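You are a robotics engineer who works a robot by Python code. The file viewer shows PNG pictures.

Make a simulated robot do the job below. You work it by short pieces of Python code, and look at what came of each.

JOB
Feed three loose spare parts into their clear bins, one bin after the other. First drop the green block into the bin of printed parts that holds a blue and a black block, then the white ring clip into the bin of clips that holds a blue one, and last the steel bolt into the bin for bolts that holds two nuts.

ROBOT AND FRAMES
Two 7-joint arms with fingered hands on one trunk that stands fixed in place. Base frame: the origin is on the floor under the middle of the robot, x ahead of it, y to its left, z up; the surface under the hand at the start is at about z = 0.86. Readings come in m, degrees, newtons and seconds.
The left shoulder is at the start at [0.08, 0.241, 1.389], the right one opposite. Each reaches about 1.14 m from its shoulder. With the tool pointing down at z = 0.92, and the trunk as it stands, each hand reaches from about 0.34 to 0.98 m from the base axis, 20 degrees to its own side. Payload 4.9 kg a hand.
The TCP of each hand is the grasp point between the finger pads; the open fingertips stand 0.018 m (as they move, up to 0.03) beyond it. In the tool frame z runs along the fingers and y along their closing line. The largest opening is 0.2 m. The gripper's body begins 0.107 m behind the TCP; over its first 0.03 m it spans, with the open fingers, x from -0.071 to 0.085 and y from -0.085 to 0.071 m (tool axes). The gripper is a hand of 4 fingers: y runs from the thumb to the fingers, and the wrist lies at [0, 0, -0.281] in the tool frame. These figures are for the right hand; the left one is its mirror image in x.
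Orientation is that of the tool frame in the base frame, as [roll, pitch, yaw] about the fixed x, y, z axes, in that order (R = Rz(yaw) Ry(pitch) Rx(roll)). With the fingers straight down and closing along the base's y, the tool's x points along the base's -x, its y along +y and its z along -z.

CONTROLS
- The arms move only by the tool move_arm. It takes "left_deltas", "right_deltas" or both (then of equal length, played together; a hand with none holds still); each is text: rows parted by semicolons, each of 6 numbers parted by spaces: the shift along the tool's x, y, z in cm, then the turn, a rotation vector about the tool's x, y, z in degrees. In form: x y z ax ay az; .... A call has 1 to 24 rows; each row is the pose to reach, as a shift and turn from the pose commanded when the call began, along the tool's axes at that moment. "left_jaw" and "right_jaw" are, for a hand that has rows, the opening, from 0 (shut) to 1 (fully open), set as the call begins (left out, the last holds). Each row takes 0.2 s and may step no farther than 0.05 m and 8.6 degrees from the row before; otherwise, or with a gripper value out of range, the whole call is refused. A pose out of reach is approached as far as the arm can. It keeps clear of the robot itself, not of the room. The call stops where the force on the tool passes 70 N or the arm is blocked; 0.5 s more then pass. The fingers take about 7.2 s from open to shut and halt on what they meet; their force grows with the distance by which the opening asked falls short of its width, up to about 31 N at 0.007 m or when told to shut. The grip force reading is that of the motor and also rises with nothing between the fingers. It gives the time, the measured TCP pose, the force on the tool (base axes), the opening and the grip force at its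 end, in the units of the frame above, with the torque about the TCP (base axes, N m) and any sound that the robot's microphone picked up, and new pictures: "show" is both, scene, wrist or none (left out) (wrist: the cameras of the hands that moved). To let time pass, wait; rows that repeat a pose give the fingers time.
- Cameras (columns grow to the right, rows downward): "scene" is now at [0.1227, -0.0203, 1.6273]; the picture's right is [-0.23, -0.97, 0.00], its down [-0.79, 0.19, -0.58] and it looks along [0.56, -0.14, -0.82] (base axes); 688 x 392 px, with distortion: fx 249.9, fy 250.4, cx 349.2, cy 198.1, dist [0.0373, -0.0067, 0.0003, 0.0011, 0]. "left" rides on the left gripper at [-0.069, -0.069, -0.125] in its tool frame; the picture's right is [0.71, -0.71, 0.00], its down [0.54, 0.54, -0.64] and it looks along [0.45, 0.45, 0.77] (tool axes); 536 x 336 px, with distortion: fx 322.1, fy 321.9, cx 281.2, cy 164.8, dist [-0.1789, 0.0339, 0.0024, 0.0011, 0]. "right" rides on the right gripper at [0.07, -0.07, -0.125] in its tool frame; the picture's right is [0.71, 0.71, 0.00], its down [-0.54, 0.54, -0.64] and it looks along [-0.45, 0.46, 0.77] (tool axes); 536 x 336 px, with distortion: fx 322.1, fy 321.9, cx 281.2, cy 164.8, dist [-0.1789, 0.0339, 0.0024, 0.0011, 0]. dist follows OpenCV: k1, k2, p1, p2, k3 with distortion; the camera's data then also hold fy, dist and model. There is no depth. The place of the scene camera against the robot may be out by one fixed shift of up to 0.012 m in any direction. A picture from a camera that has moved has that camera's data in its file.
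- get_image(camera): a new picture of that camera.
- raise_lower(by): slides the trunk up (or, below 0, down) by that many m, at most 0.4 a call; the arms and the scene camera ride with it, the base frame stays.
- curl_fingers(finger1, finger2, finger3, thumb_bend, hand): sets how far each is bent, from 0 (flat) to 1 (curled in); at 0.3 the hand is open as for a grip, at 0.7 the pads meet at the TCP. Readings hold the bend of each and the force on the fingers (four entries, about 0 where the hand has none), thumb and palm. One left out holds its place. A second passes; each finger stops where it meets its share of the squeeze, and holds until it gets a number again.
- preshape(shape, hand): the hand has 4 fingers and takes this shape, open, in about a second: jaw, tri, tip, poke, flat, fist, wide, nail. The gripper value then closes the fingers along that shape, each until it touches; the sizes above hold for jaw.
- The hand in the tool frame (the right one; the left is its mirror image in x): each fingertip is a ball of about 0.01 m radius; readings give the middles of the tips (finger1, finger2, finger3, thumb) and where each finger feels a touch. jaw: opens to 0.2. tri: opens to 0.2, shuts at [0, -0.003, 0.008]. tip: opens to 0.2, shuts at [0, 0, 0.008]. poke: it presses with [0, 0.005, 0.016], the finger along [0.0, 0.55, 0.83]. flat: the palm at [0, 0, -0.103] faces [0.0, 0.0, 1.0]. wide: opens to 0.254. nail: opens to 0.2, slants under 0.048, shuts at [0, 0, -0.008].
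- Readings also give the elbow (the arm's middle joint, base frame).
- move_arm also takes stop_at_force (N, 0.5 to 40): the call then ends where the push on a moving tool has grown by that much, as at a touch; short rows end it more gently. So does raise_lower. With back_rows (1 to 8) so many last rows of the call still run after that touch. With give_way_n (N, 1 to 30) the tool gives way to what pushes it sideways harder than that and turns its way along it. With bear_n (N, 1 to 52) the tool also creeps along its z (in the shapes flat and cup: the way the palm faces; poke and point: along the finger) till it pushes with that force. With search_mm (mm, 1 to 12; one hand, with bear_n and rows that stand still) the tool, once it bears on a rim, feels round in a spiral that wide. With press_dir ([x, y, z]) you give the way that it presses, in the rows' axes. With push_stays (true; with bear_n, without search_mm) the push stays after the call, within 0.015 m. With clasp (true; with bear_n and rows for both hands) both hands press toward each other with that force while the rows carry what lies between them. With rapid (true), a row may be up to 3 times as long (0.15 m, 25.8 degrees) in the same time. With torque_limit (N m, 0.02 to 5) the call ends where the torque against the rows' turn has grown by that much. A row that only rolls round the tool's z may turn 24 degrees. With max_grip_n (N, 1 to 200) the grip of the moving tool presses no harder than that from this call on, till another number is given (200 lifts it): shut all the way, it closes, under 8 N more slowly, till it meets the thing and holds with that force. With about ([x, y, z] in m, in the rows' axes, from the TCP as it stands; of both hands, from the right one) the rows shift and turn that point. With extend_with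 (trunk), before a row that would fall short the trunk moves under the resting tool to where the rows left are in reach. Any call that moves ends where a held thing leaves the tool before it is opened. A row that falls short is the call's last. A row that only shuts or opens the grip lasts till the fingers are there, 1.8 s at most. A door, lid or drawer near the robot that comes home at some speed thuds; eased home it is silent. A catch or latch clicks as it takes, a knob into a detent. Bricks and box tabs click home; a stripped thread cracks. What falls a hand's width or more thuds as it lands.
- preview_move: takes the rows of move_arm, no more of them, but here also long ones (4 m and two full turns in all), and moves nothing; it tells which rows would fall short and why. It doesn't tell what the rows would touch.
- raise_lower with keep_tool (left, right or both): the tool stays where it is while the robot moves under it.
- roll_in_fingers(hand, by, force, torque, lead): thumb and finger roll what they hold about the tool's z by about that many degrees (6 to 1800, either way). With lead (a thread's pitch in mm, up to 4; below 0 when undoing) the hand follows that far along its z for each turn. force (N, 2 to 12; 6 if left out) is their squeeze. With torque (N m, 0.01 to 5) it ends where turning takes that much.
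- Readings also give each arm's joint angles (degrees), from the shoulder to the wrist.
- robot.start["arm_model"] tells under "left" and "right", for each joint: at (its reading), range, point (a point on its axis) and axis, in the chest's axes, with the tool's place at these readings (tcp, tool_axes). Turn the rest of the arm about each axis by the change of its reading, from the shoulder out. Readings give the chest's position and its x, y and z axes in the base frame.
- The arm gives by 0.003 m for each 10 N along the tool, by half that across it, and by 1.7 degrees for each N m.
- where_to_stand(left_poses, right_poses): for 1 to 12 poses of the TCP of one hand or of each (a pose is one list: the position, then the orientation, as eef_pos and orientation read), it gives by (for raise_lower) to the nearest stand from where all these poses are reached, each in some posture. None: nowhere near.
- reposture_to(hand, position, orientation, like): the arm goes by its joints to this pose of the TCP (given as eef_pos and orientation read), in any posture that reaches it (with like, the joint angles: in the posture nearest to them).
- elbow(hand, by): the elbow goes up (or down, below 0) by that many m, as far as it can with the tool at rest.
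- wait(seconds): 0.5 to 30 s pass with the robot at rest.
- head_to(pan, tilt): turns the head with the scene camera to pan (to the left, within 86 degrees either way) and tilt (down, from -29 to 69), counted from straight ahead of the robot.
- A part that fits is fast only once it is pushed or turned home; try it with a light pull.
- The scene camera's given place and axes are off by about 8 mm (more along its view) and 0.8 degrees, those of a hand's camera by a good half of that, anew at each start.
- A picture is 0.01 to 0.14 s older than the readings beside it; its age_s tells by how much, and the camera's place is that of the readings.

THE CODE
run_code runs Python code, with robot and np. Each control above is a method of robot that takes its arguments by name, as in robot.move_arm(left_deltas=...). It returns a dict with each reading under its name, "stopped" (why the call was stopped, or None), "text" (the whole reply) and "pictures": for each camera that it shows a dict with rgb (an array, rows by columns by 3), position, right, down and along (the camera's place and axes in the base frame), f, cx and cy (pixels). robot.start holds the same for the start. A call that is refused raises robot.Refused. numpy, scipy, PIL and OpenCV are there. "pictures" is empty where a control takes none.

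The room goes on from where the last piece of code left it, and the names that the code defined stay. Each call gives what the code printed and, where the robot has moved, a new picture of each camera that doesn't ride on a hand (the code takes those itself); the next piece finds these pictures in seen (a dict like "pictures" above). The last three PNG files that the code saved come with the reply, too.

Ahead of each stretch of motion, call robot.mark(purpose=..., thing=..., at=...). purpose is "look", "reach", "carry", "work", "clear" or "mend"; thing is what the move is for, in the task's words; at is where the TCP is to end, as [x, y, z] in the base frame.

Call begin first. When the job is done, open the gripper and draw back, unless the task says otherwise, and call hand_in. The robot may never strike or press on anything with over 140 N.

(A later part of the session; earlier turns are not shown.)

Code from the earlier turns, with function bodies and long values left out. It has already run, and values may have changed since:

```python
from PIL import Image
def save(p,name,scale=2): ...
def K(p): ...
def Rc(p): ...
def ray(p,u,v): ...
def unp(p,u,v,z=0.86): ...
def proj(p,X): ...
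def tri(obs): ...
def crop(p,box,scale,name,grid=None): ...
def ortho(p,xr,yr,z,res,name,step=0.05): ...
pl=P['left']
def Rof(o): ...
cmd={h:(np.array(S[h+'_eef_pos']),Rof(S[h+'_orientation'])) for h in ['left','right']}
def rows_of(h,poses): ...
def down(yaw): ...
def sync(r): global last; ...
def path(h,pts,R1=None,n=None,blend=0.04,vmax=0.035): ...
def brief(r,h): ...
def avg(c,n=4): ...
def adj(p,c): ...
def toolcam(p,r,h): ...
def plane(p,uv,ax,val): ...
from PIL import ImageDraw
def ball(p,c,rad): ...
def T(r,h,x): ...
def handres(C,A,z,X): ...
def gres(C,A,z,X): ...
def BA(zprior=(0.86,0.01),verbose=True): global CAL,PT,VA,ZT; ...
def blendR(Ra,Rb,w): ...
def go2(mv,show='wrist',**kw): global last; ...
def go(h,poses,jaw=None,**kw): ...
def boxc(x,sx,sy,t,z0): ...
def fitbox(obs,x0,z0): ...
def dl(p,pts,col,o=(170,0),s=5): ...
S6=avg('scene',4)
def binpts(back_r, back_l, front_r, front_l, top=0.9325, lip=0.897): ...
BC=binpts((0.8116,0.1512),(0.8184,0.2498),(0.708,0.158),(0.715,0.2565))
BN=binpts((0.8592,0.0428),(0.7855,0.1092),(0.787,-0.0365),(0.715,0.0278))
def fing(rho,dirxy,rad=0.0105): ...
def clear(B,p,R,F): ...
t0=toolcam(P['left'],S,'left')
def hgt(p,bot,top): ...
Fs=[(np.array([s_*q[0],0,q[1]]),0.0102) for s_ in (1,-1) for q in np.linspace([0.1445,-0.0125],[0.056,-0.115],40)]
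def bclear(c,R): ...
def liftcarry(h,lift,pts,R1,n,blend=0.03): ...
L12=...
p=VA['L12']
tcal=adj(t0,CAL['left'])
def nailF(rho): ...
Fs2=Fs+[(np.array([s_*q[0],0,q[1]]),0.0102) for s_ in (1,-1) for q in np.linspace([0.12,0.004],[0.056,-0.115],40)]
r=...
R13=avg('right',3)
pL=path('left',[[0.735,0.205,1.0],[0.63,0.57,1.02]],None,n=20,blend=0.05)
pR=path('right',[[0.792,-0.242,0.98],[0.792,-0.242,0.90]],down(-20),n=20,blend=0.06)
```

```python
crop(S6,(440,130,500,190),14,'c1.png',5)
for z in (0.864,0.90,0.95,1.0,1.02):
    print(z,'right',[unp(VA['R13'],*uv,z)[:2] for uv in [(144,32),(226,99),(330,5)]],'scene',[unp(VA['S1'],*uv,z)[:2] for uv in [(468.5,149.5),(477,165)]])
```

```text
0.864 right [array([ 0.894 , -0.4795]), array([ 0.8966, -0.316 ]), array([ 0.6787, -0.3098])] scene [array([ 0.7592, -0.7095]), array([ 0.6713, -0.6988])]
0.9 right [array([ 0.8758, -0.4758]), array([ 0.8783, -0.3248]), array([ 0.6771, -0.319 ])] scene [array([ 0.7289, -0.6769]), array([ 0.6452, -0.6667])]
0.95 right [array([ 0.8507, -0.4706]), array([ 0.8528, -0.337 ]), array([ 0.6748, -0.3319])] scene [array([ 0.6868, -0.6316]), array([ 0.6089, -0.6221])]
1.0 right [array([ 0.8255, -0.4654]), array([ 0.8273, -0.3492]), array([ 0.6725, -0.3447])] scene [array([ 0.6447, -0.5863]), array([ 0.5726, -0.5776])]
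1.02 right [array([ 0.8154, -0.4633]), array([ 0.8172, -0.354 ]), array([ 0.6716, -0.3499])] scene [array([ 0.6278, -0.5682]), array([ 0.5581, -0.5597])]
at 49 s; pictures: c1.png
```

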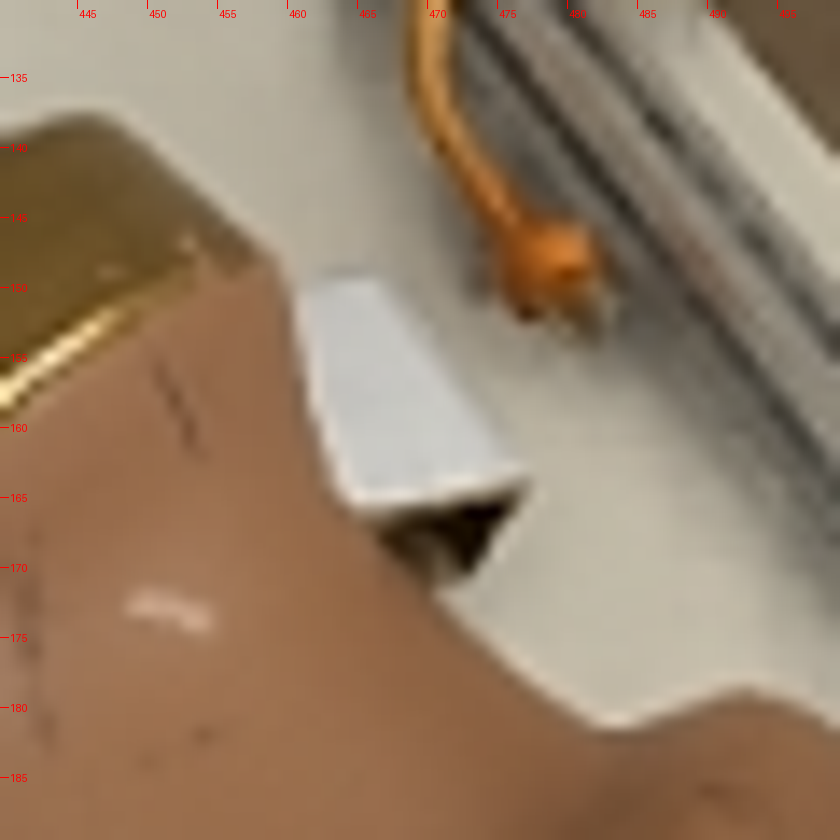

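```python
robot.mark(purpose='reach',thing='steel bolt',at=[0.792,-0.241,0.861])
r=robot.preshape(shape='nail',hand='right')
cmd['right']=(np.array(r['right_eef_pos']),Rof(r['right_orientation']))
pL=path('left',[[0.735,0.205,1.0],[0.63,0.57,1.02]],None,n=18,blend=0.045)
pR=path('right',[[0.792,-0.241,1.05],[0.792,-0.241,0.985]],down(-20),n=18,blend=0.05)
r=go2({'left':(pL,None),'right':(pR,0.11)})
brief(r,'left'); brief(r,'right'); r14=r
R14=avg('right',2); VA['R14']=adj(R14,CAL['right']); save(R14,'r1.png')
save(avg('scene',2),'s1.png')
```

```text
t 54.2 stopped None
  left eef_pos [0.6305, 0.5707, 1.02]
  left orientation [179.8, 0.0, 74.8]
  left contact_force [-0.4, 0.1, 0.1]
  left width 0.041
  left grip_force 0.0
  left bend [0.0, 0.67, 0.0, 0.57]
  left finger forces [0.0, 0.1, 0.0, 0.0, 0.1, 0.1]
  left fingertips [[-0.1432, -0.0008, -0.0095], [-0.0011, 0.03, -0.008], [0.1461, 0.0003, -0.0131], [0.0007, -0.0304, -0.0085]]
  left joint angles [-14.3, 71.3, 82.0, 95.7, -71.4, -99.2, -93.8]
  left elbow [0.5008, 0.1753, 1.2501]
t 54.2 stopped None
  right eef_pos [0.7924, -0.2405, 0.985]
  right orientation [-179.7, 0.1, 160.2]
  right contact_force [-0.9, -0.2, -0.3]
  right width 0.0221
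  right grip_force 0.0
  right bend [0.0, 0.71, 0.0, 0.6]
  right finger forces [0.1, 0.1, 0.1, 0.0, 0.0, 0.0]
  right fingertips [[0.1454, -0.0002, -0.0129], [0.0001, 0.0204, -0.0082], [-0.1457, 0.0013, -0.013], [0.0003, -0.0209, -0.0074]]
  right joint angles [-38.2, 84.3, 98.3, 79.6, 94.1, 80.5, 67.6]
  right elbow [0.4556, 0.0027, 1.341]
at 54 s; pictures: scene, r1.png, s1.png
```

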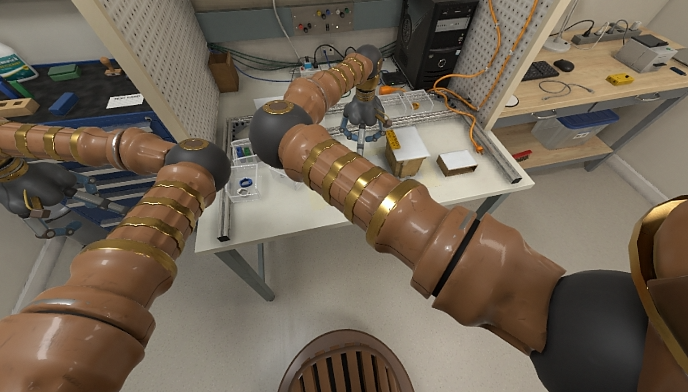

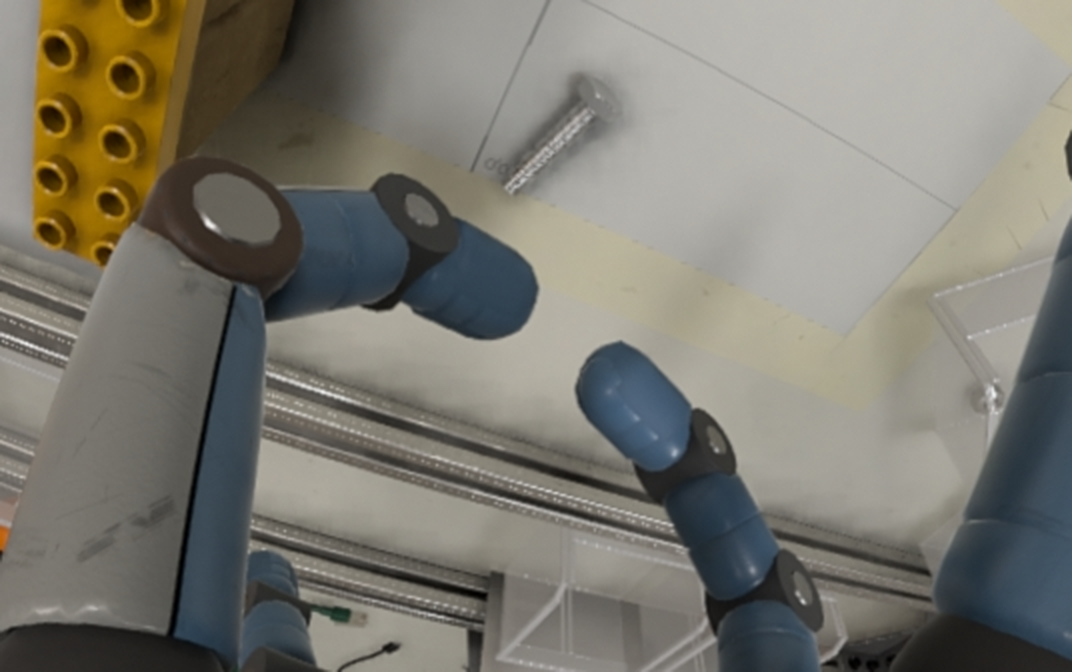

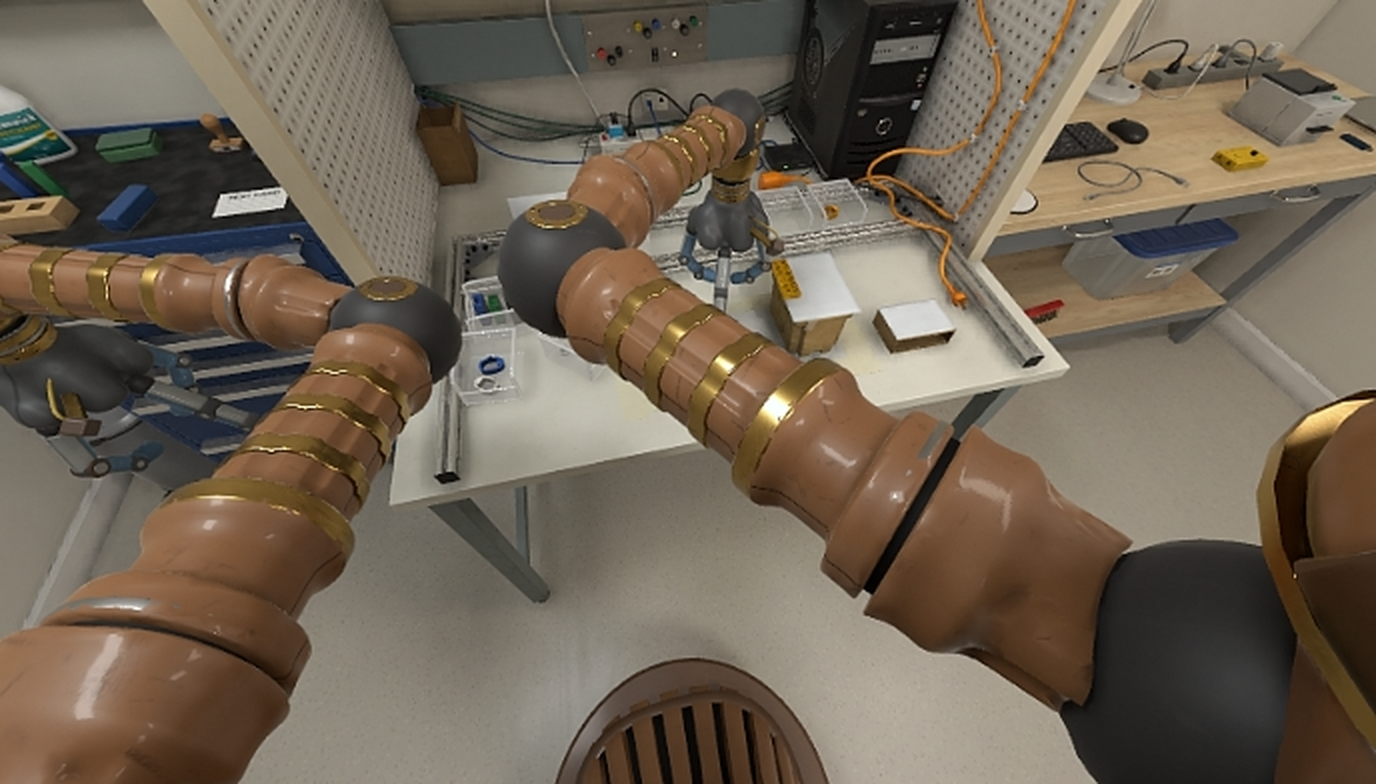

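```python
crop(R14,(225,20,330,110),10,'c1.png',10)
tr0=toolcam(R14,r14,'right')
im=crop(R14,(180,70,420,320),4,'c2.png',10); d=ImageDraw.Draw(im)
for t,col in ((adj(tr0,CAL['right']),'lime'),(tr0,'red')):
    for c in r14['right_fingertips']: d.line([tuple((q-[180,70]+.5)*4) for q in ball(t,c,0.01)],fill=col)
im.save('c2.png')
for a,b in [((223,79.3),(24,115.5)),((232,71),(24,88.5)),((242.3,80),(56.5,100.5)),((252.3,71.5),(59.5,71.5))]:
    print(tri([(VA['R13'],*a),(VA['R14'],*b)]))
ims=[ortho(VA[v],(0.73,0.85),(-0.29,-0.20),z,0.0003,None,0.02) for z in (0.8595,ZT,ZT+0.004) for v in ('R13','R14')]
W=Image.new('RGB',(906,804))
for i,im in enumerate(ims): W.paste(im,(302*(i//2),402*(i%2)))
W.save('o1.png')
```

```text
(array([ 0.8147, -0.3658,  0.9908]), [array([-0. ,  0.2]), array([-0. , -0.5])])
(array([ 0.7992, -0.3651,  0.9909]), [array([ 0. , -0.1]), array([0.1, 0.3])])
(array([ 0.8002, -0.3489,  0.9897]), [array([-0.,  0.]), array([ 0. , -0.1])])
(array([ 0.7841, -0.3478,  0.9902]), [array([-0. ,  0.1]), array([ 0. , -0.1])])
at 54 s; pictures: c1.png, c2.png, o1.png
```

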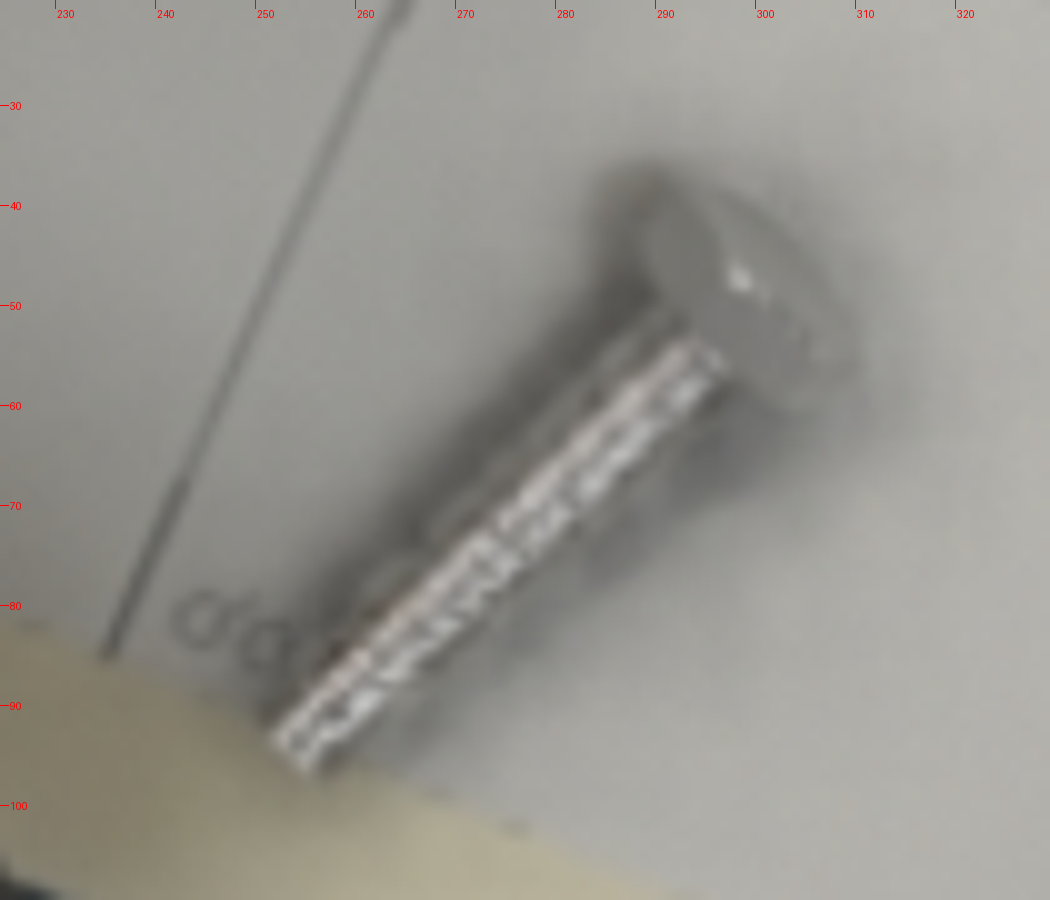

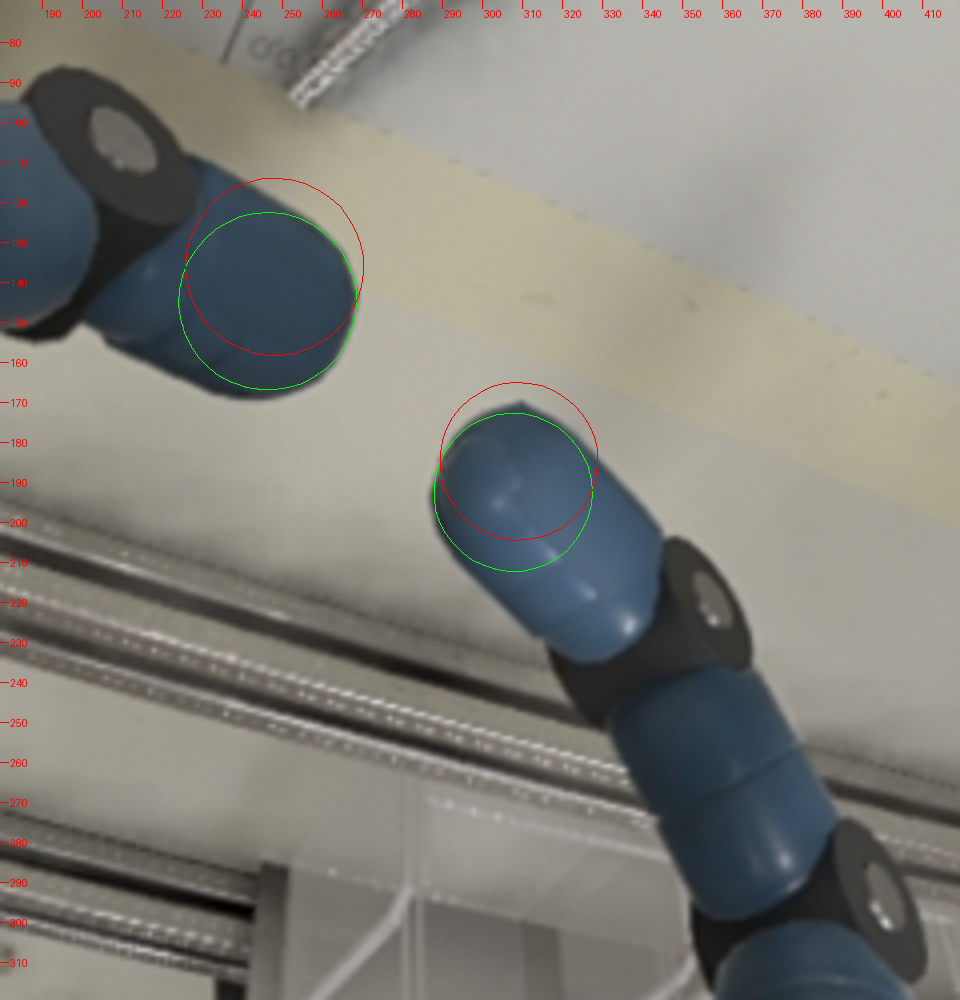

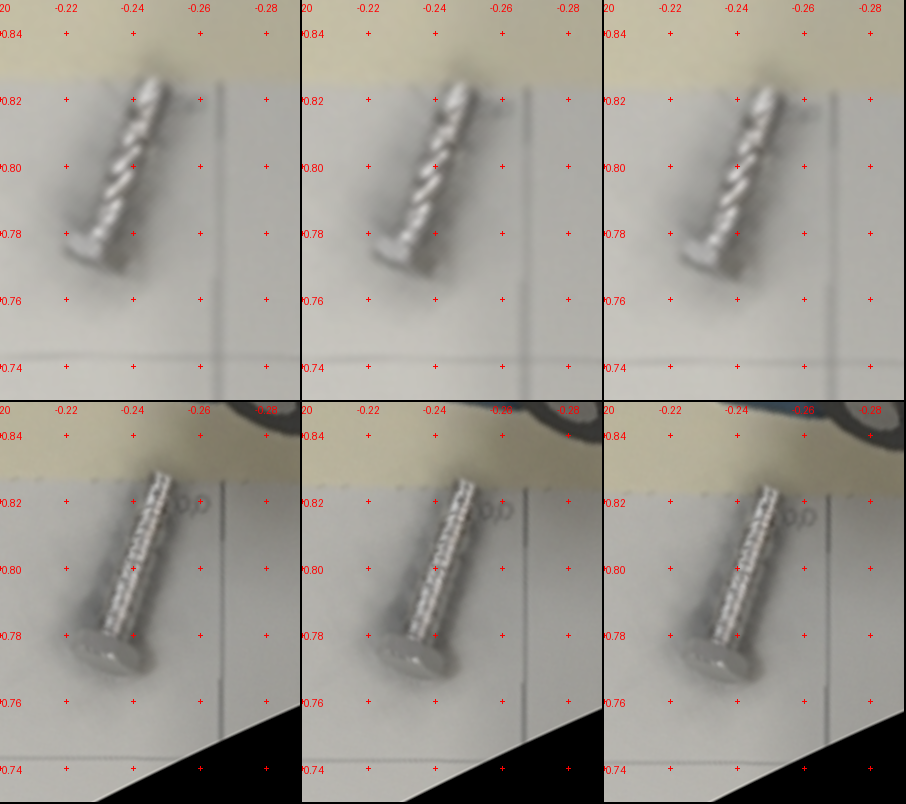

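```python
trc=adj(tr0,CAL['right'])
print([plane(trc,uv,0,0.013) for uv in [(118,104),(71,108),(80,88),(100,79)]])
bp=np.array([0.790,-0.2403])
robot.mark(purpose='reach',thing='steel bolt',at=[*bp,0.861])
r=go('right',path('right',[[0.7905,-0.236,0.93],[*bp,0.885],[*bp,0.863]],down(-17.5),n=9,blend=0.02))
print(r['right_eef_pos'],r['right_orientation'],r['right_contact_force'],r['right_finger forces'],r['stopped'])
R15=r['pictures']['right']; VA['R15']=adj(R15,CAL['right']); save(R15,'r1.png')
ortho(VA['R15'],(0.75,0.84),(-0.285,-0.195),0.8595+0.0075,0.0001,'o1.png',0.01)
crop(avg('scene',2),(320,90,450,200),7,'c1.png',10)
```

```text
[array([ 0.013 , -0.0735, -0.0513]), array([ 0.013 , -0.0816, -0.0627]), array([ 0.013 , -0.0835, -0.0549]), array([ 0.013 , -0.0815, -0.047 ])]
[0.7868, -0.2403, 0.8625] [-179.9, 0.0, 162.4] [-0.7, -0.6, 0.4] [0.0, 0.0, 0.0, 0.0, 0.0, 0.0] None
at 56 s; pictures: scene, r1.png, o1.png, c1.png
```

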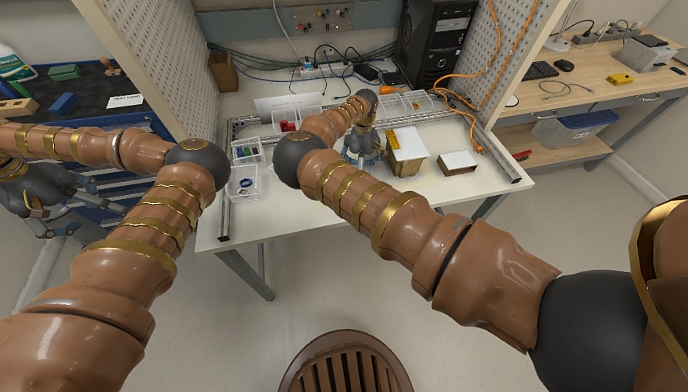

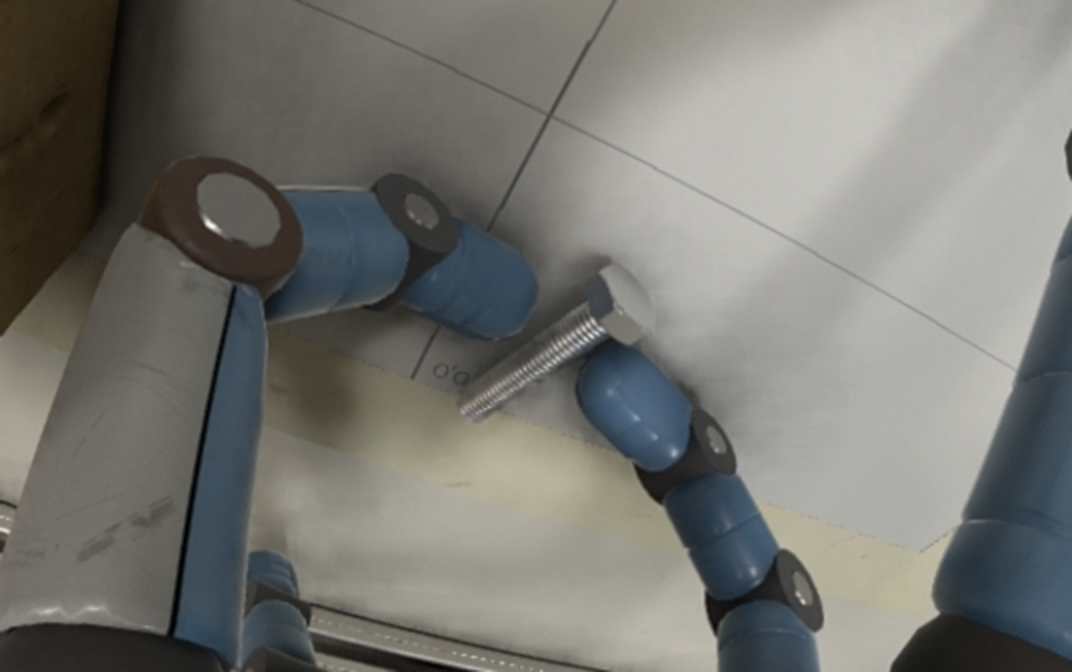

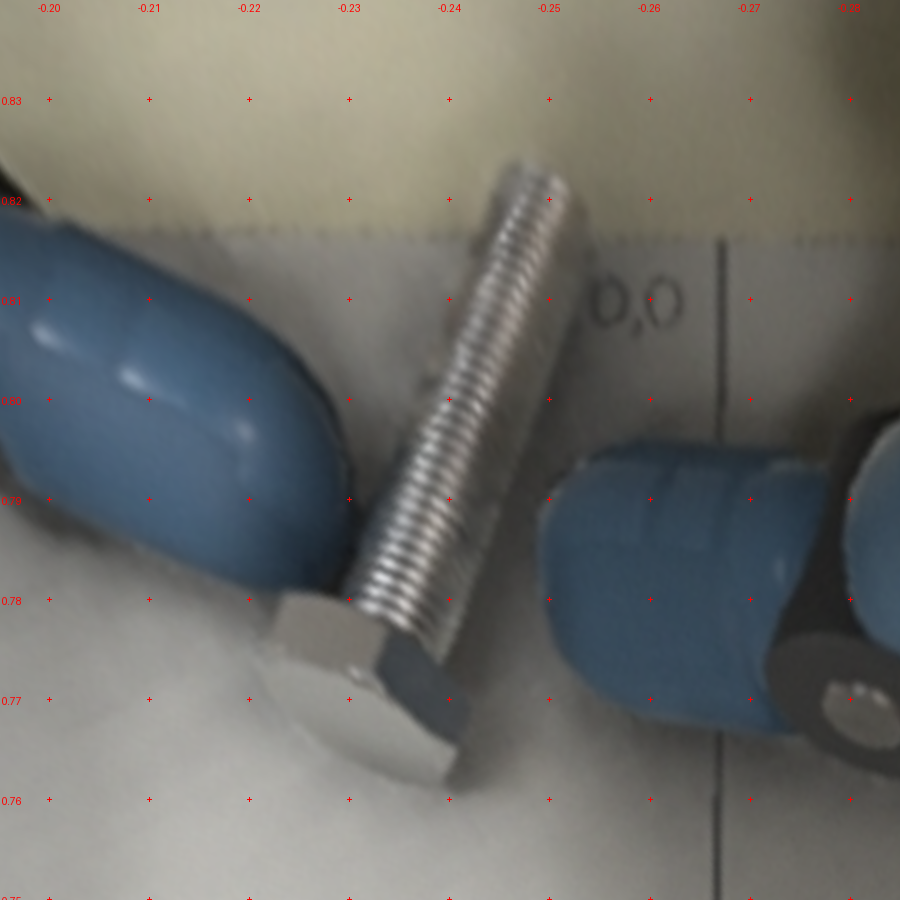

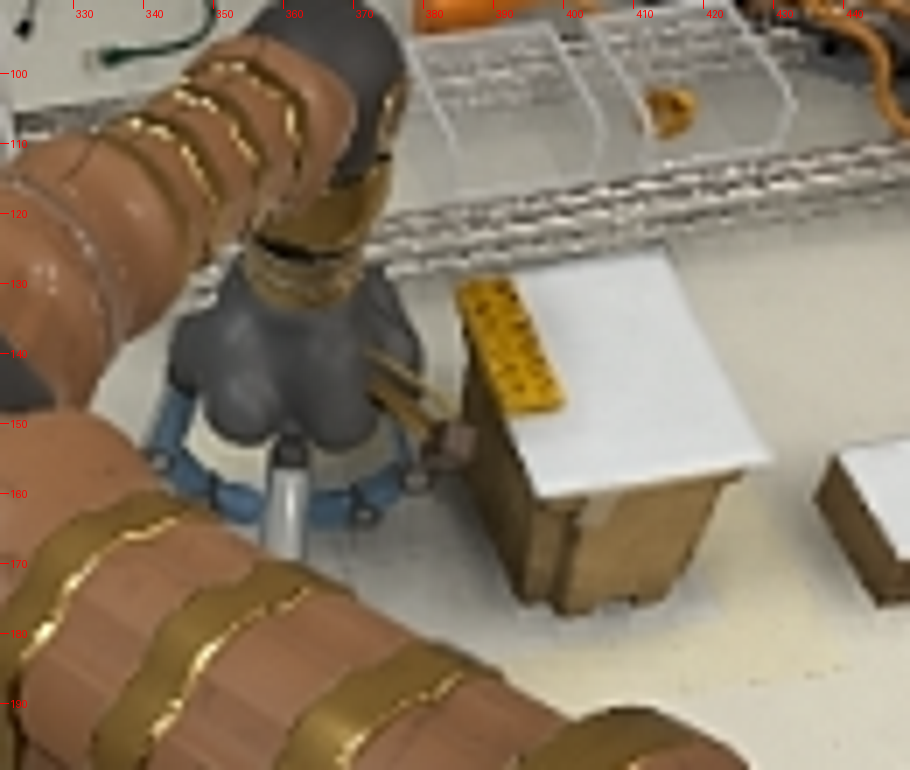

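```python
p0,R0_=cmd['right']; tg=np.array([0.7905,-0.2399,p0[2]])
print(p0)
r=go('right',[(tg,R0_)]*4,bear_n=3,show='none')
print(r['right_eef_pos'],r['right_contact_force'],r.get('right_mean force'),r['right_finger forces'],r['stopped'])
ff=r['right_finger forces']
if ff[1]+ff[4]<1.0:
    r=go('right',[cmd['right']]*3,bear_n=3,show='none'); ff=r['right_finger forces']
    print(r['right_eef_pos'],r['right_contact_force'],r.get('right_mean force'),r['right_finger forces'],r['stopped'])
if ff[1]+ff[4]>=1.0:
    r=go('right',[cmd['right']]*7,jaw=0,max_grip_n=5,bear_n=3)
    print(r['text']); R16=r['pictures']['right']; save(R16,'r1.png')
```

```text
[ 0.7889 -0.2403  0.8628]
[0.7896, -0.2403, 0.8608] [0.1, -0.9, 3.2] [0.12, 0.0, 1.6] [0.1, 1.3, 0.0, 0.0, 1.9, 0.0] None
time: 59.9
left_eef_pos: [0.6304, 0.5709, 1.0199]
left_orientation: [179.8, 0.0, 74.8]
left_contact_force: [-0.3, -0.6, -0.3]
left_mean force: [-0.03, 0.07, 0.04]
left_moment: [-0.01, 0.03, 0.0]
left_width: 0.041
left_grip_force: 0.0
left_shape: nail
left_bend: [0.0, 0.67, 0.0, 0.57]
left_finger forces: [0.0, 0.0, 0.0, 0.0, 0.0, 0.1]
left_fingertips: [[-0.1432, -0.0008, -0.0095], [-0.0011, 0.03, -0.008], [0.1461, 0.0003, -0.0131], [0.0007, -0.0304, -0.0085]]
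left_joint angles: [-14.2, 71.3, 82.0, 95.6, -71.4, -99.2, -93.7]
left_elbow: [0.5008, 0.1753, 1.2501]
right_eef_pos: [0.7897, -0.2404, 0.8619]
right_orientation: [-179.9, 0.1, 162.4]
right_contact_force: [-0.1, 0.8, 5.2]
right_mean force: [-0.19, 0.4, 4.0]
right_moment: [0.01, 0.01, -0.01]
right_width: 0.0076
right_grip_force: 4.6
right_shape: nail
right_bend: [0.11, 0.74, 0.11, 0.63]
right_finger forces: [2.8, 3.1, 2.7, 0.0, 3.2, 0.0]
right_fingertips: [[0.136, -0.0001, -0.0054], [-0.0002, 0.0129, -0.0081], [-0.1364, -0.0004, -0.0054], [-0.0001, -0.0122, -0.0086]]
right_touch: [[0.136, 0.0006, 0.0029], [0.001, 0.0051, -0.0068], [-0.1365, 0.0003, 0.0032], [0.0001, -0.0046, -0.0074]]
right_joint angles: [-35.6, 76.6, 103.9, 72.5, 99.4, 72.7, 67.7]
right_elbow: [0.454, -0.0221, 1.278]
right joints allow a turn about the tool's z of: [100.0, -270.0]
trunk travel left (down, up): [-0.407, 0.433]
chest position: [0.0064, 0.0018, 1.3885]
chest axes: [[1.0, 0.0, -0.0051], [0.0, 1.0, -0.0013], [0.0051, 0.0013, 1.0]]
head pan, tilt: [-13.4, 54.3]
at 60 s; pictures: scene, r1.png
```

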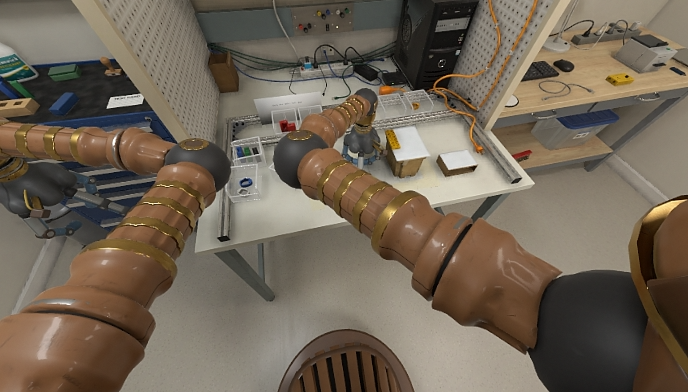

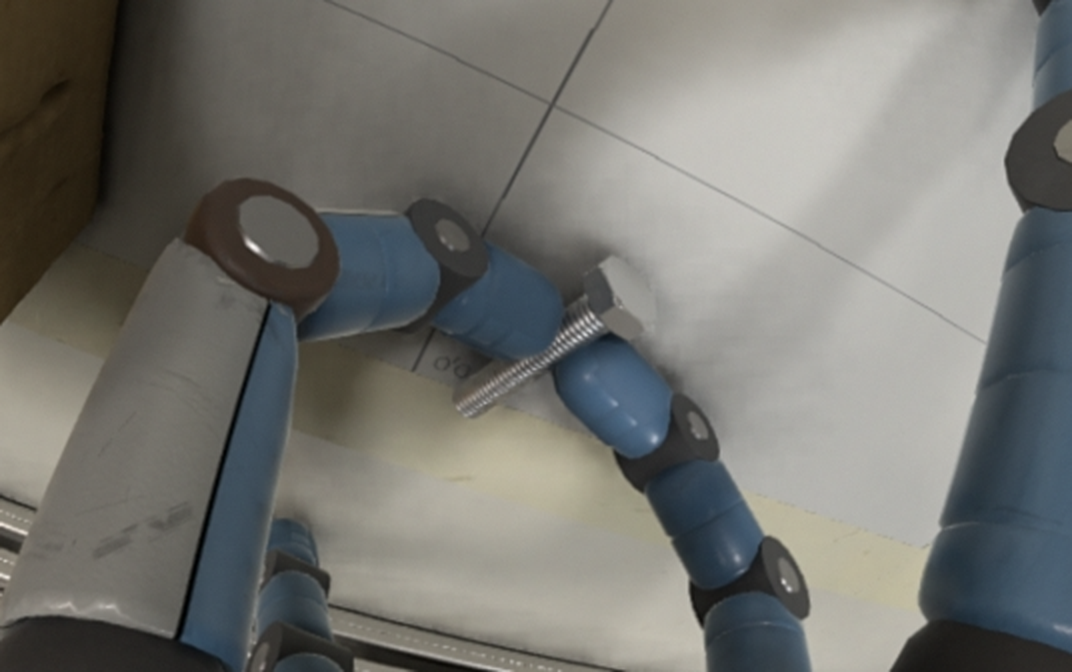

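```python
dd=np.array([0.666,0.746]); e=np.array([0.746,-0.666]); fc=np.array([0.750,-0.004])
for s_ in (0.028,0.032,0.036):
    c=fc+s_*dd-0.008*e
    print(c,[(z,round(clear(BN,[*c,z+0.003],down(-42),nailF(0.019)+Fs2),4),round(clear(BC,[*c,z],down(-42),Fs2),4)) for z in (0.9,0.905,0.91)])
cN=fc+0.031*dd-0.008*e
pc=liftcarry('right',[(0,0,0.008),(0,0.0005,0.016),(0,0.002,0.025)],[[0.788,-0.21,0.985],[*cN,0.985],[*cN,0.965]],down(-42),15,blend=0.05)
print(np.array([p for p,_ in pc]))
pv=robot.preview_move(right_deltas=rows_of('right',pc+[([*cN,0.905],down(-42))]))['text']; print(pv)
if pv.startswith('every row'):
    robot.mark(purpose='carry',thing='steel bolt',at=[*cN,0.905])
    r=go('right',pc); brief(r,'right'); print(r['left_elbow']); r17=r
    R17=r['pictures']['right']; VA['R17']=adj(R17,CAL['right']); p=VA['R17']
    im=crop(R17,(0,0,536,336),2,'r1.png'); d=ImageDraw.Draw(im)
    for q in proj(p,BN[(BN[:,2]>0.932)|(abs(BN[:,2]-0.897)<1e-5)]-[0,0,0.003]): d.ellipse([2*q[0],2*q[1],2*q[0]+2,2*q[1]+2],fill='red')
    im.save('r1.png')
```

```text
[0.7627 0.0222] [(0.9, 0.0024, 0.0526), (0.905, 0.0072, 0.0526), (0.91, 0.012, 0.0527)]
[0.7653 0.0252] [(0.9, 0.0036, 0.0486), (0.905, 0.0073, 0.0486), (0.91, 0.01, 0.0487)]
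[0.768  0.0282] [(0.9, 0.0011, 0.0446), (0.905, 0.0039, 0.0446), (0.91, 0.0067, 0.0447)]
[[ 0.7897 -0.2404  0.8699]
 [ 0.7897 -0.2399  0.8779]
 [ 0.7897 -0.2384  0.8869]
 [ 0.7895 -0.2343  0.9011]
 [ 0.7891 -0.2288  0.92  ]
 [ 0.7887 -0.222   0.9427]
 [ 0.7877 -0.2087  0.9659]
 [ 0.7854 -0.1846  0.9814]
 [ 0.7825 -0.1545  0.985 ]
 [ 0.7794 -0.1235  0.985 ]
 [ 0.7764 -0.0929  0.985 ]
 [ 0.7734 -0.0636  0.985 ]
 [ 0.7707 -0.0363  0.985 ]
 [ 0.7683 -0.0121  0.9848]
 [ 0.7663  0.0083  0.9832]
 [ 0.7648  0.0229  0.9782]
 [ 0.7647  0.0245  0.9686]
 [ 0.7647  0.0245  0.965 ]]
every row is in reach
right fingertips at the last pose, as now bent (base frame): [[0.662, 0.115, 0.91], [0.772, 0.034, 0.913], [0.865, -0.066, 0.909], [0.756, 0.015, 0.914]]
t 64.1 stopped None
  right eef_pos [0.7633, 0.0252, 0.9658]
  right orientation [179.9, -0.3, 137.9]
  right contact_force [-1.0, -0.4, -0.5]
  right width 0.0071
  right grip_force 5.0
  right bend [0.19, 0.74, 0.14, 0.63]
  right finger forces [0.0, 3.3, 0.0, 0.1, 3.5, 0.0]
  right fingertips [[0.1265, 0.0004, 0.0021], [-0.0004, 0.0132, -0.0093], [-0.1324, -0.0001, -0.0019], [-0.0001, -0.0122, -0.0086]]
  right joint angles [-54.0, 92.1, 111.9, 73.4, 81.8, 69.7, 114.5]
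  right elbow [0.374, 0.0992, 1.3846]
[0.5011, 0.1758, 1.2487]
at 64 s; pictures: scene, r1.png
```

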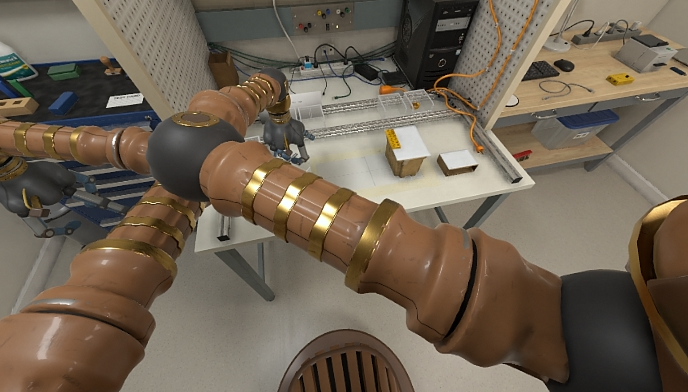

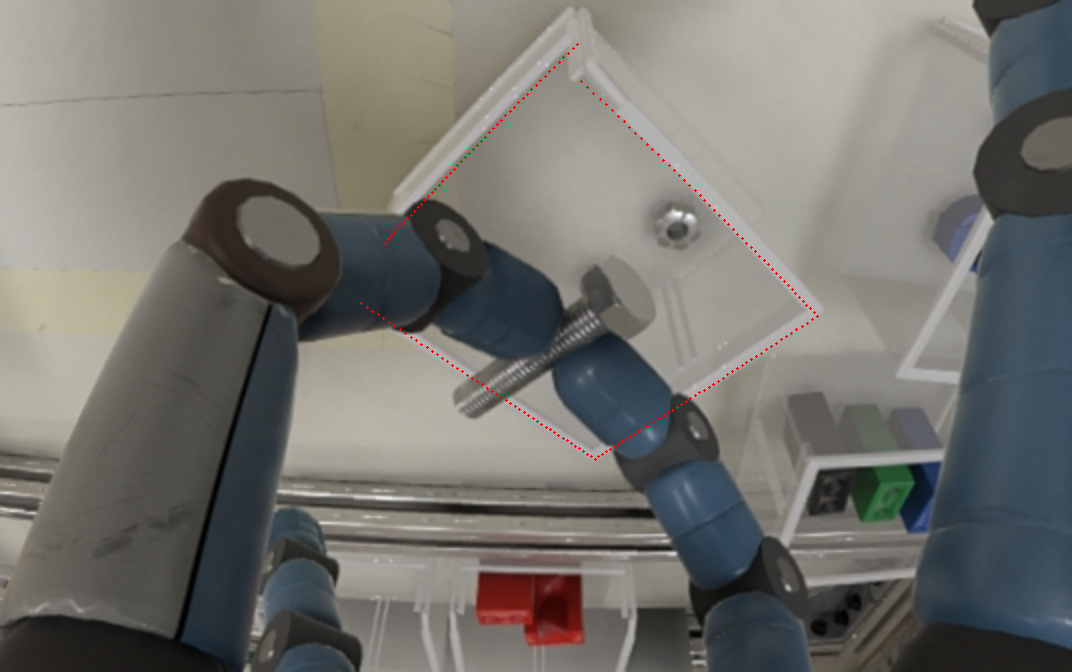

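```python
robot.mark(purpose='carry',thing='steel bolt',at=[*cN,0.903])
r=go('right',path('right',[[*cN,0.903]],down(-42),n=5),show='none')
print(r['right_eef_pos'],r['right_contact_force'],r['right_finger forces'],r['right_elbow'],r['stopped'])
if not r['stopped'] and np.linalg.norm(r['right_contact_force'])<2.5:
    robot.mark(purpose='clear',thing='steel bolt',at=[*cN,0.903])
    r=go('right',[cmd['right']],jaw=0.095)
    print(r['text'])
    save(robot.get_image(camera='right')['pictures']['right'],'r1.png')
```

```text
[0.7635, 0.025, 0.9014] [-0.1, 0.6, -0.6] [0.0, 3.5, 0.0, 0.1, 3.5, 0.1] [0.3962, 0.0771, 1.3862] None
time: 67.1
left_eef_pos: [0.6306, 0.5708, 1.0199]
left_orientation: [179.8, 0.0, 74.8]
left_contact_force: [0.3, 0.8, -0.1]
left_mean force: [-0.02, -0.38, -0.04]
left_moment: [-0.02, 0.0, 0.03]
left_width: 0.041
left_grip_force: 0.1
left_shape: nail
left_bend: [0.0, 0.67, 0.0, 0.57]
left_finger forces: [0.1, 0.0, 0.0, 0.0, 0.1, 0.1]
left_fingertips: [[-0.1432, -0.0008, -0.0095], [-0.0011, 0.03, -0.008], [0.1461, 0.0003, -0.0131], [0.0007, -0.0304, -0.0085]]
left_joint angles: [-14.3, 71.2, 81.8, 95.7, -71.4, -99.4, -93.7]
left_elbow: [0.5008, 0.1763, 1.2485]
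right_eef_pos: [0.7636, 0.0251, 0.9019]
right_orientation: [179.9, -0.3, 137.9]
right_contact_force: [-0.4, -0.4, 1.1]
right_mean force: [0.07, -0.16, -0.07]
right_moment: [0.03, -0.01, -0.02]
right_width: 0.0199
right_grip_force: 0.0
right_shape: nail
right_bend: [0.0, 0.72, 0.0, 0.61]
right_finger forces: [0.1, 0.1, 0.1, 0.0, 0.0, 0.1]
right_fingertips: [[0.1457, -0.0001, -0.0137], [0.0003, 0.0198, -0.0072], [-0.1439, 0.0005, -0.0109], [0.0004, -0.0188, -0.0078]]
right_joint angles: [-49.2, 92.9, 124.2, 69.7, 74.1, 59.4, 116.8]
right_elbow: [0.3962, 0.0771, 1.3862]
right joints allow a turn about the tool's z of: [0.0, -300.0]
trunk travel left (down, up): [-0.407, 0.433]
chest position: [0.0065, 0.0023, 1.3871]
chest axes: [[1.0, 0.0, -0.0054], [0.0, 1.0, -0.002], [0.0054, 0.002, 1.0]]
head pan, tilt: [-13.4, 54.3]
at 67 s; pictures: scene, r1.png
```

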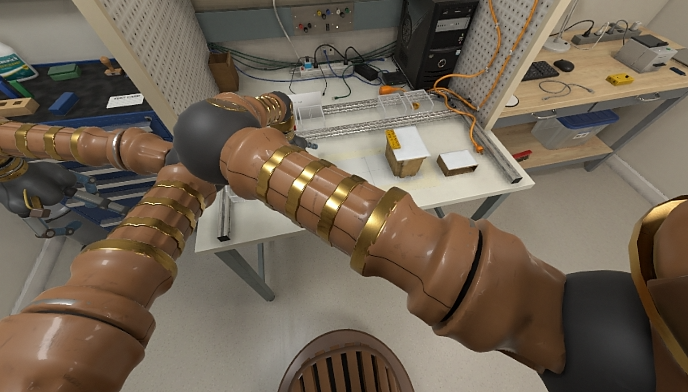

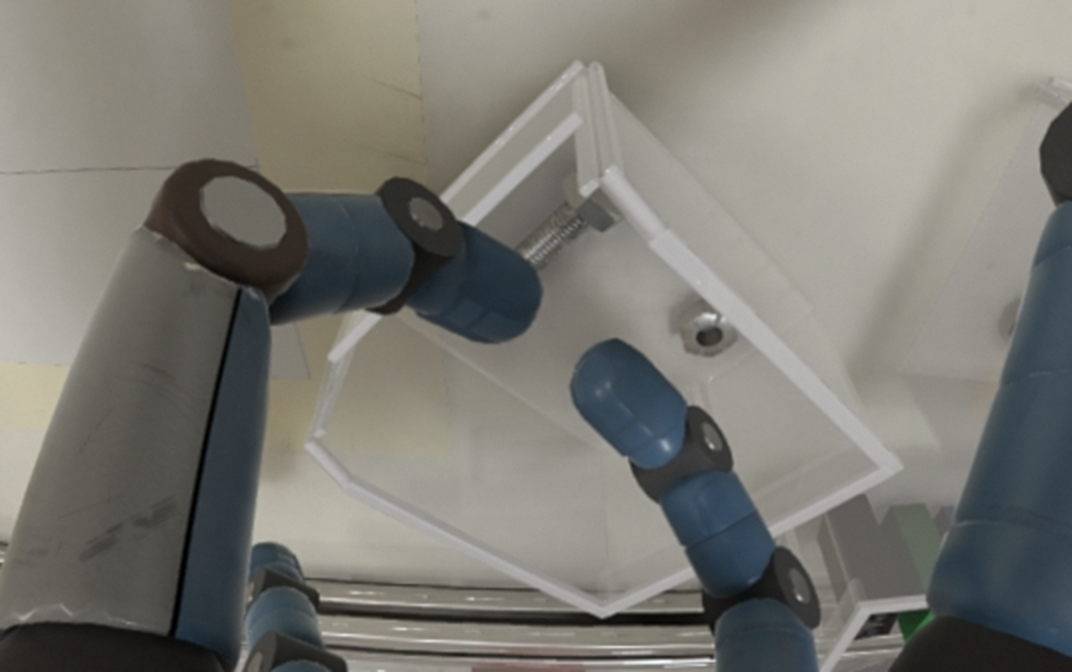

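```python
end=[0.69,-0.14,1.15]
robot.mark(purpose='clear',thing='steel bolt',at=end)
pa=path('right',[[0.760,0.02,0.965]],None,n=3)
pv=robot.preview_move(right_deltas=rows_of('right',pa+[(end,down(0))]))['text']; print(pv)
if pv.startswith('every row'):
    r=go('right',pa,show='none')
    pb=path('right',[[0.755,0.01,1.02],end],down(0),n=14,blend=0.03)
    r=go2({'right':(pb,1.0),'left':([cmd['left']]*len(pb),1.0)},show='none')
    print(r['text'])
    RF=robot.get_image(camera='right')['pictures']['right']; save(RF,'r1.png')
    SF=avg('scene',2); save(SF,'s1.png')
```

```text
every row is in reach
right fingertips at the last pose, as now bent (base frame): [[0.544, -0.141, 1.163], [0.69, -0.122, 1.158], [0.834, -0.14, 1.162], [0.69, -0.16, 1.158]]
time: 71.3
left_eef_pos: [0.6305, 0.5707, 1.02]
left_orientation: [179.8, 0.0, 74.8]
left_contact_force: [-0.2, 1.0, 0.1]
left_moment: [0.02, 0.01, -0.02]
left_width: 0.1985
left_grip_force: 0.0
left_shape: nail
left_bend: [0.0, 0.3, 0.0, 0.3]
left_finger forces: [0.0, 0.0, 0.0, 0.0, 0.0, 0.0]
left_fingertips: [[-0.1432, -0.0008, -0.0095], [-0.0001, 0.11, 0.0078], [0.1461, 0.0003, -0.0131], [-0.0001, -0.1092, 0.0077]]
left_joint angles: [-14.3, 71.1, 81.9, 95.6, -71.3, -99.3, -93.6]
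left_elbow: [0.5015, 0.1763, 1.2521]
right_eef_pos: [0.6912, -0.1411, 1.1493]
right_orientation: [-179.7, 0.2, -180.0]
right_contact_force: [-0.6, 0.0, 0.6]
right_moment: [-0.01, 0.0, 0.01]
right_width: 0.1991
right_grip_force: 0.0
right_shape: nail
right_bend: [0.0, 0.3, 0.0, 0.3]
right_finger forces: [0.1, 0.0, 0.1, 0.0, 0.1, 0.1]
right_fingertips: [[0.1457, -0.0001, -0.0137], [0.0003, 0.1099, 0.0082], [-0.1456, 0.0007, -0.0131], [-0.0003, -0.1104, 0.0086]]
right_joint angles: [-55.7, 110.2, 103.3, 100.6, 71.9, 73.6, 49.9]
right_elbow: [0.3528, 0.0846, 1.5338]
left joints allow a turn about the tool's z of: [80.0, -260.0]
right joints allow a turn about the tool's z of: [120.0, -60.0]
trunk travel left (down, up): [-0.407, 0.433]
chest position: [0.0066, 0.0024, 1.3892]
chest axes: [[1.0, 0.0, -0.005], [0.0, 1.0, -0.0016], [0.005, 0.0016, 1.0]]
head pan, tilt: [-13.4, 54.3]
at 71 s; pictures: scene, r1.png, s1.png
```

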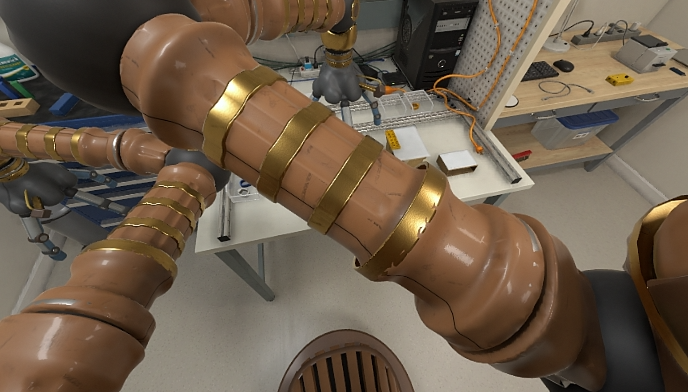

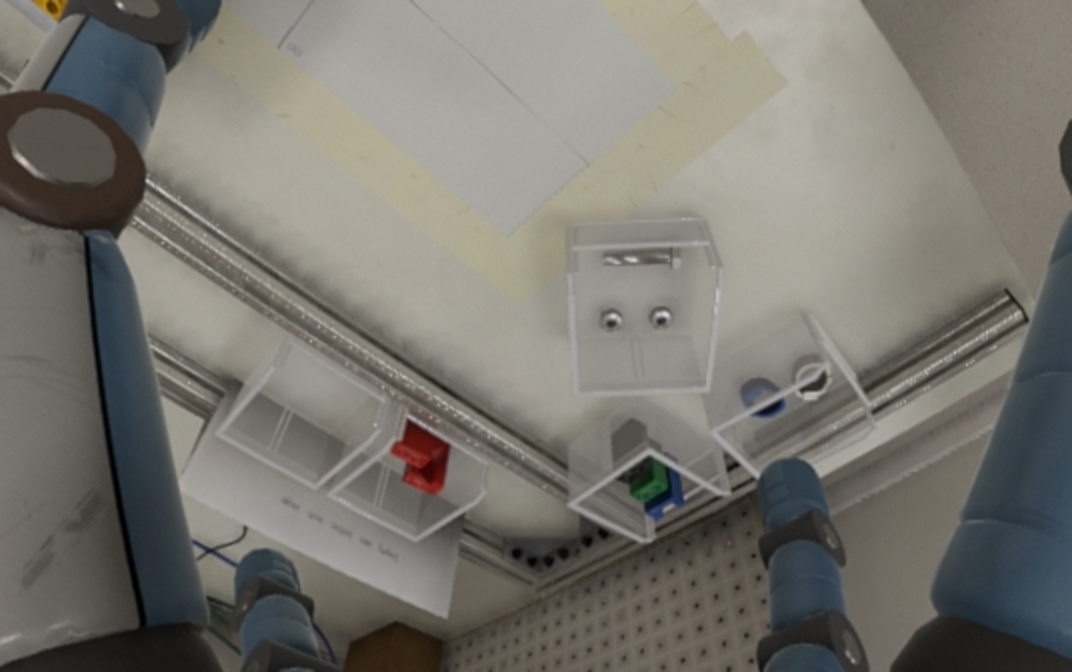

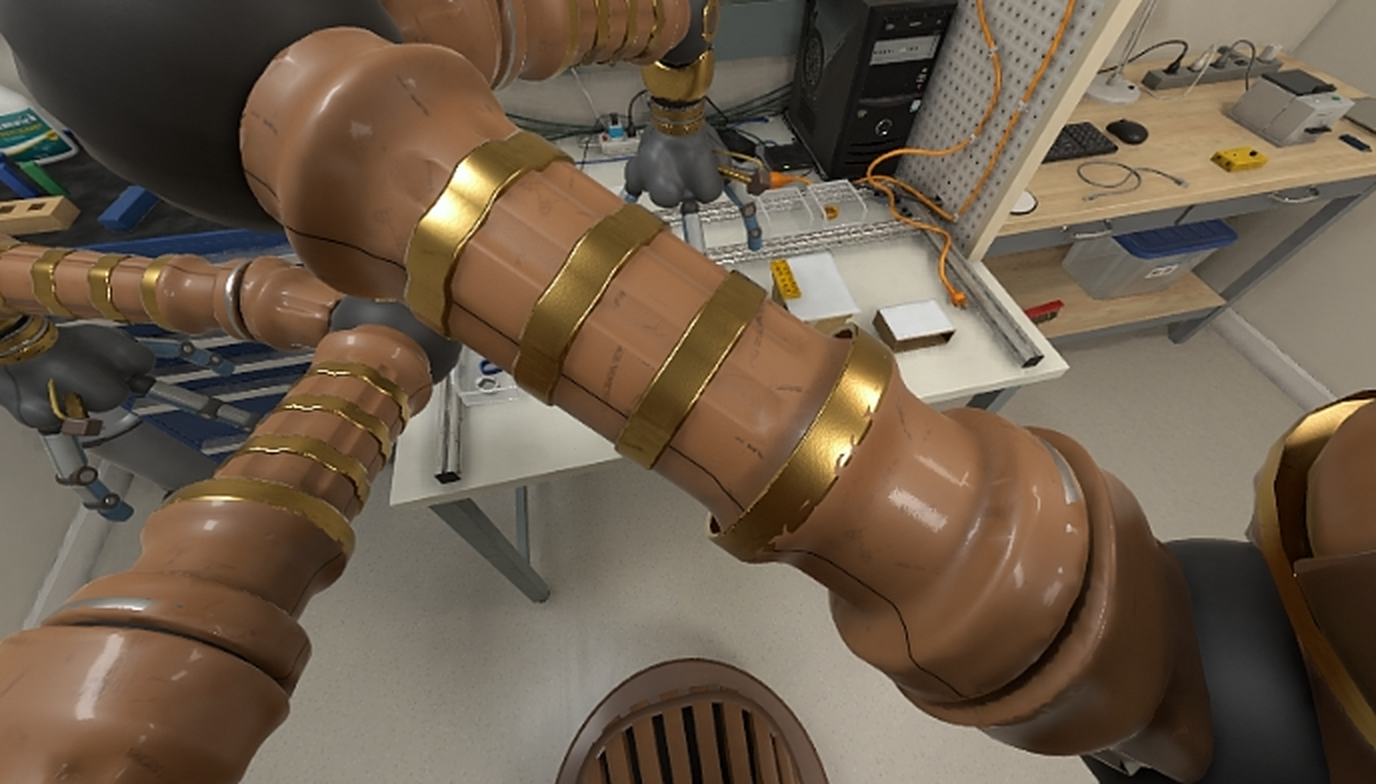

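Request:
hand_in()

```text
Handed in.
```

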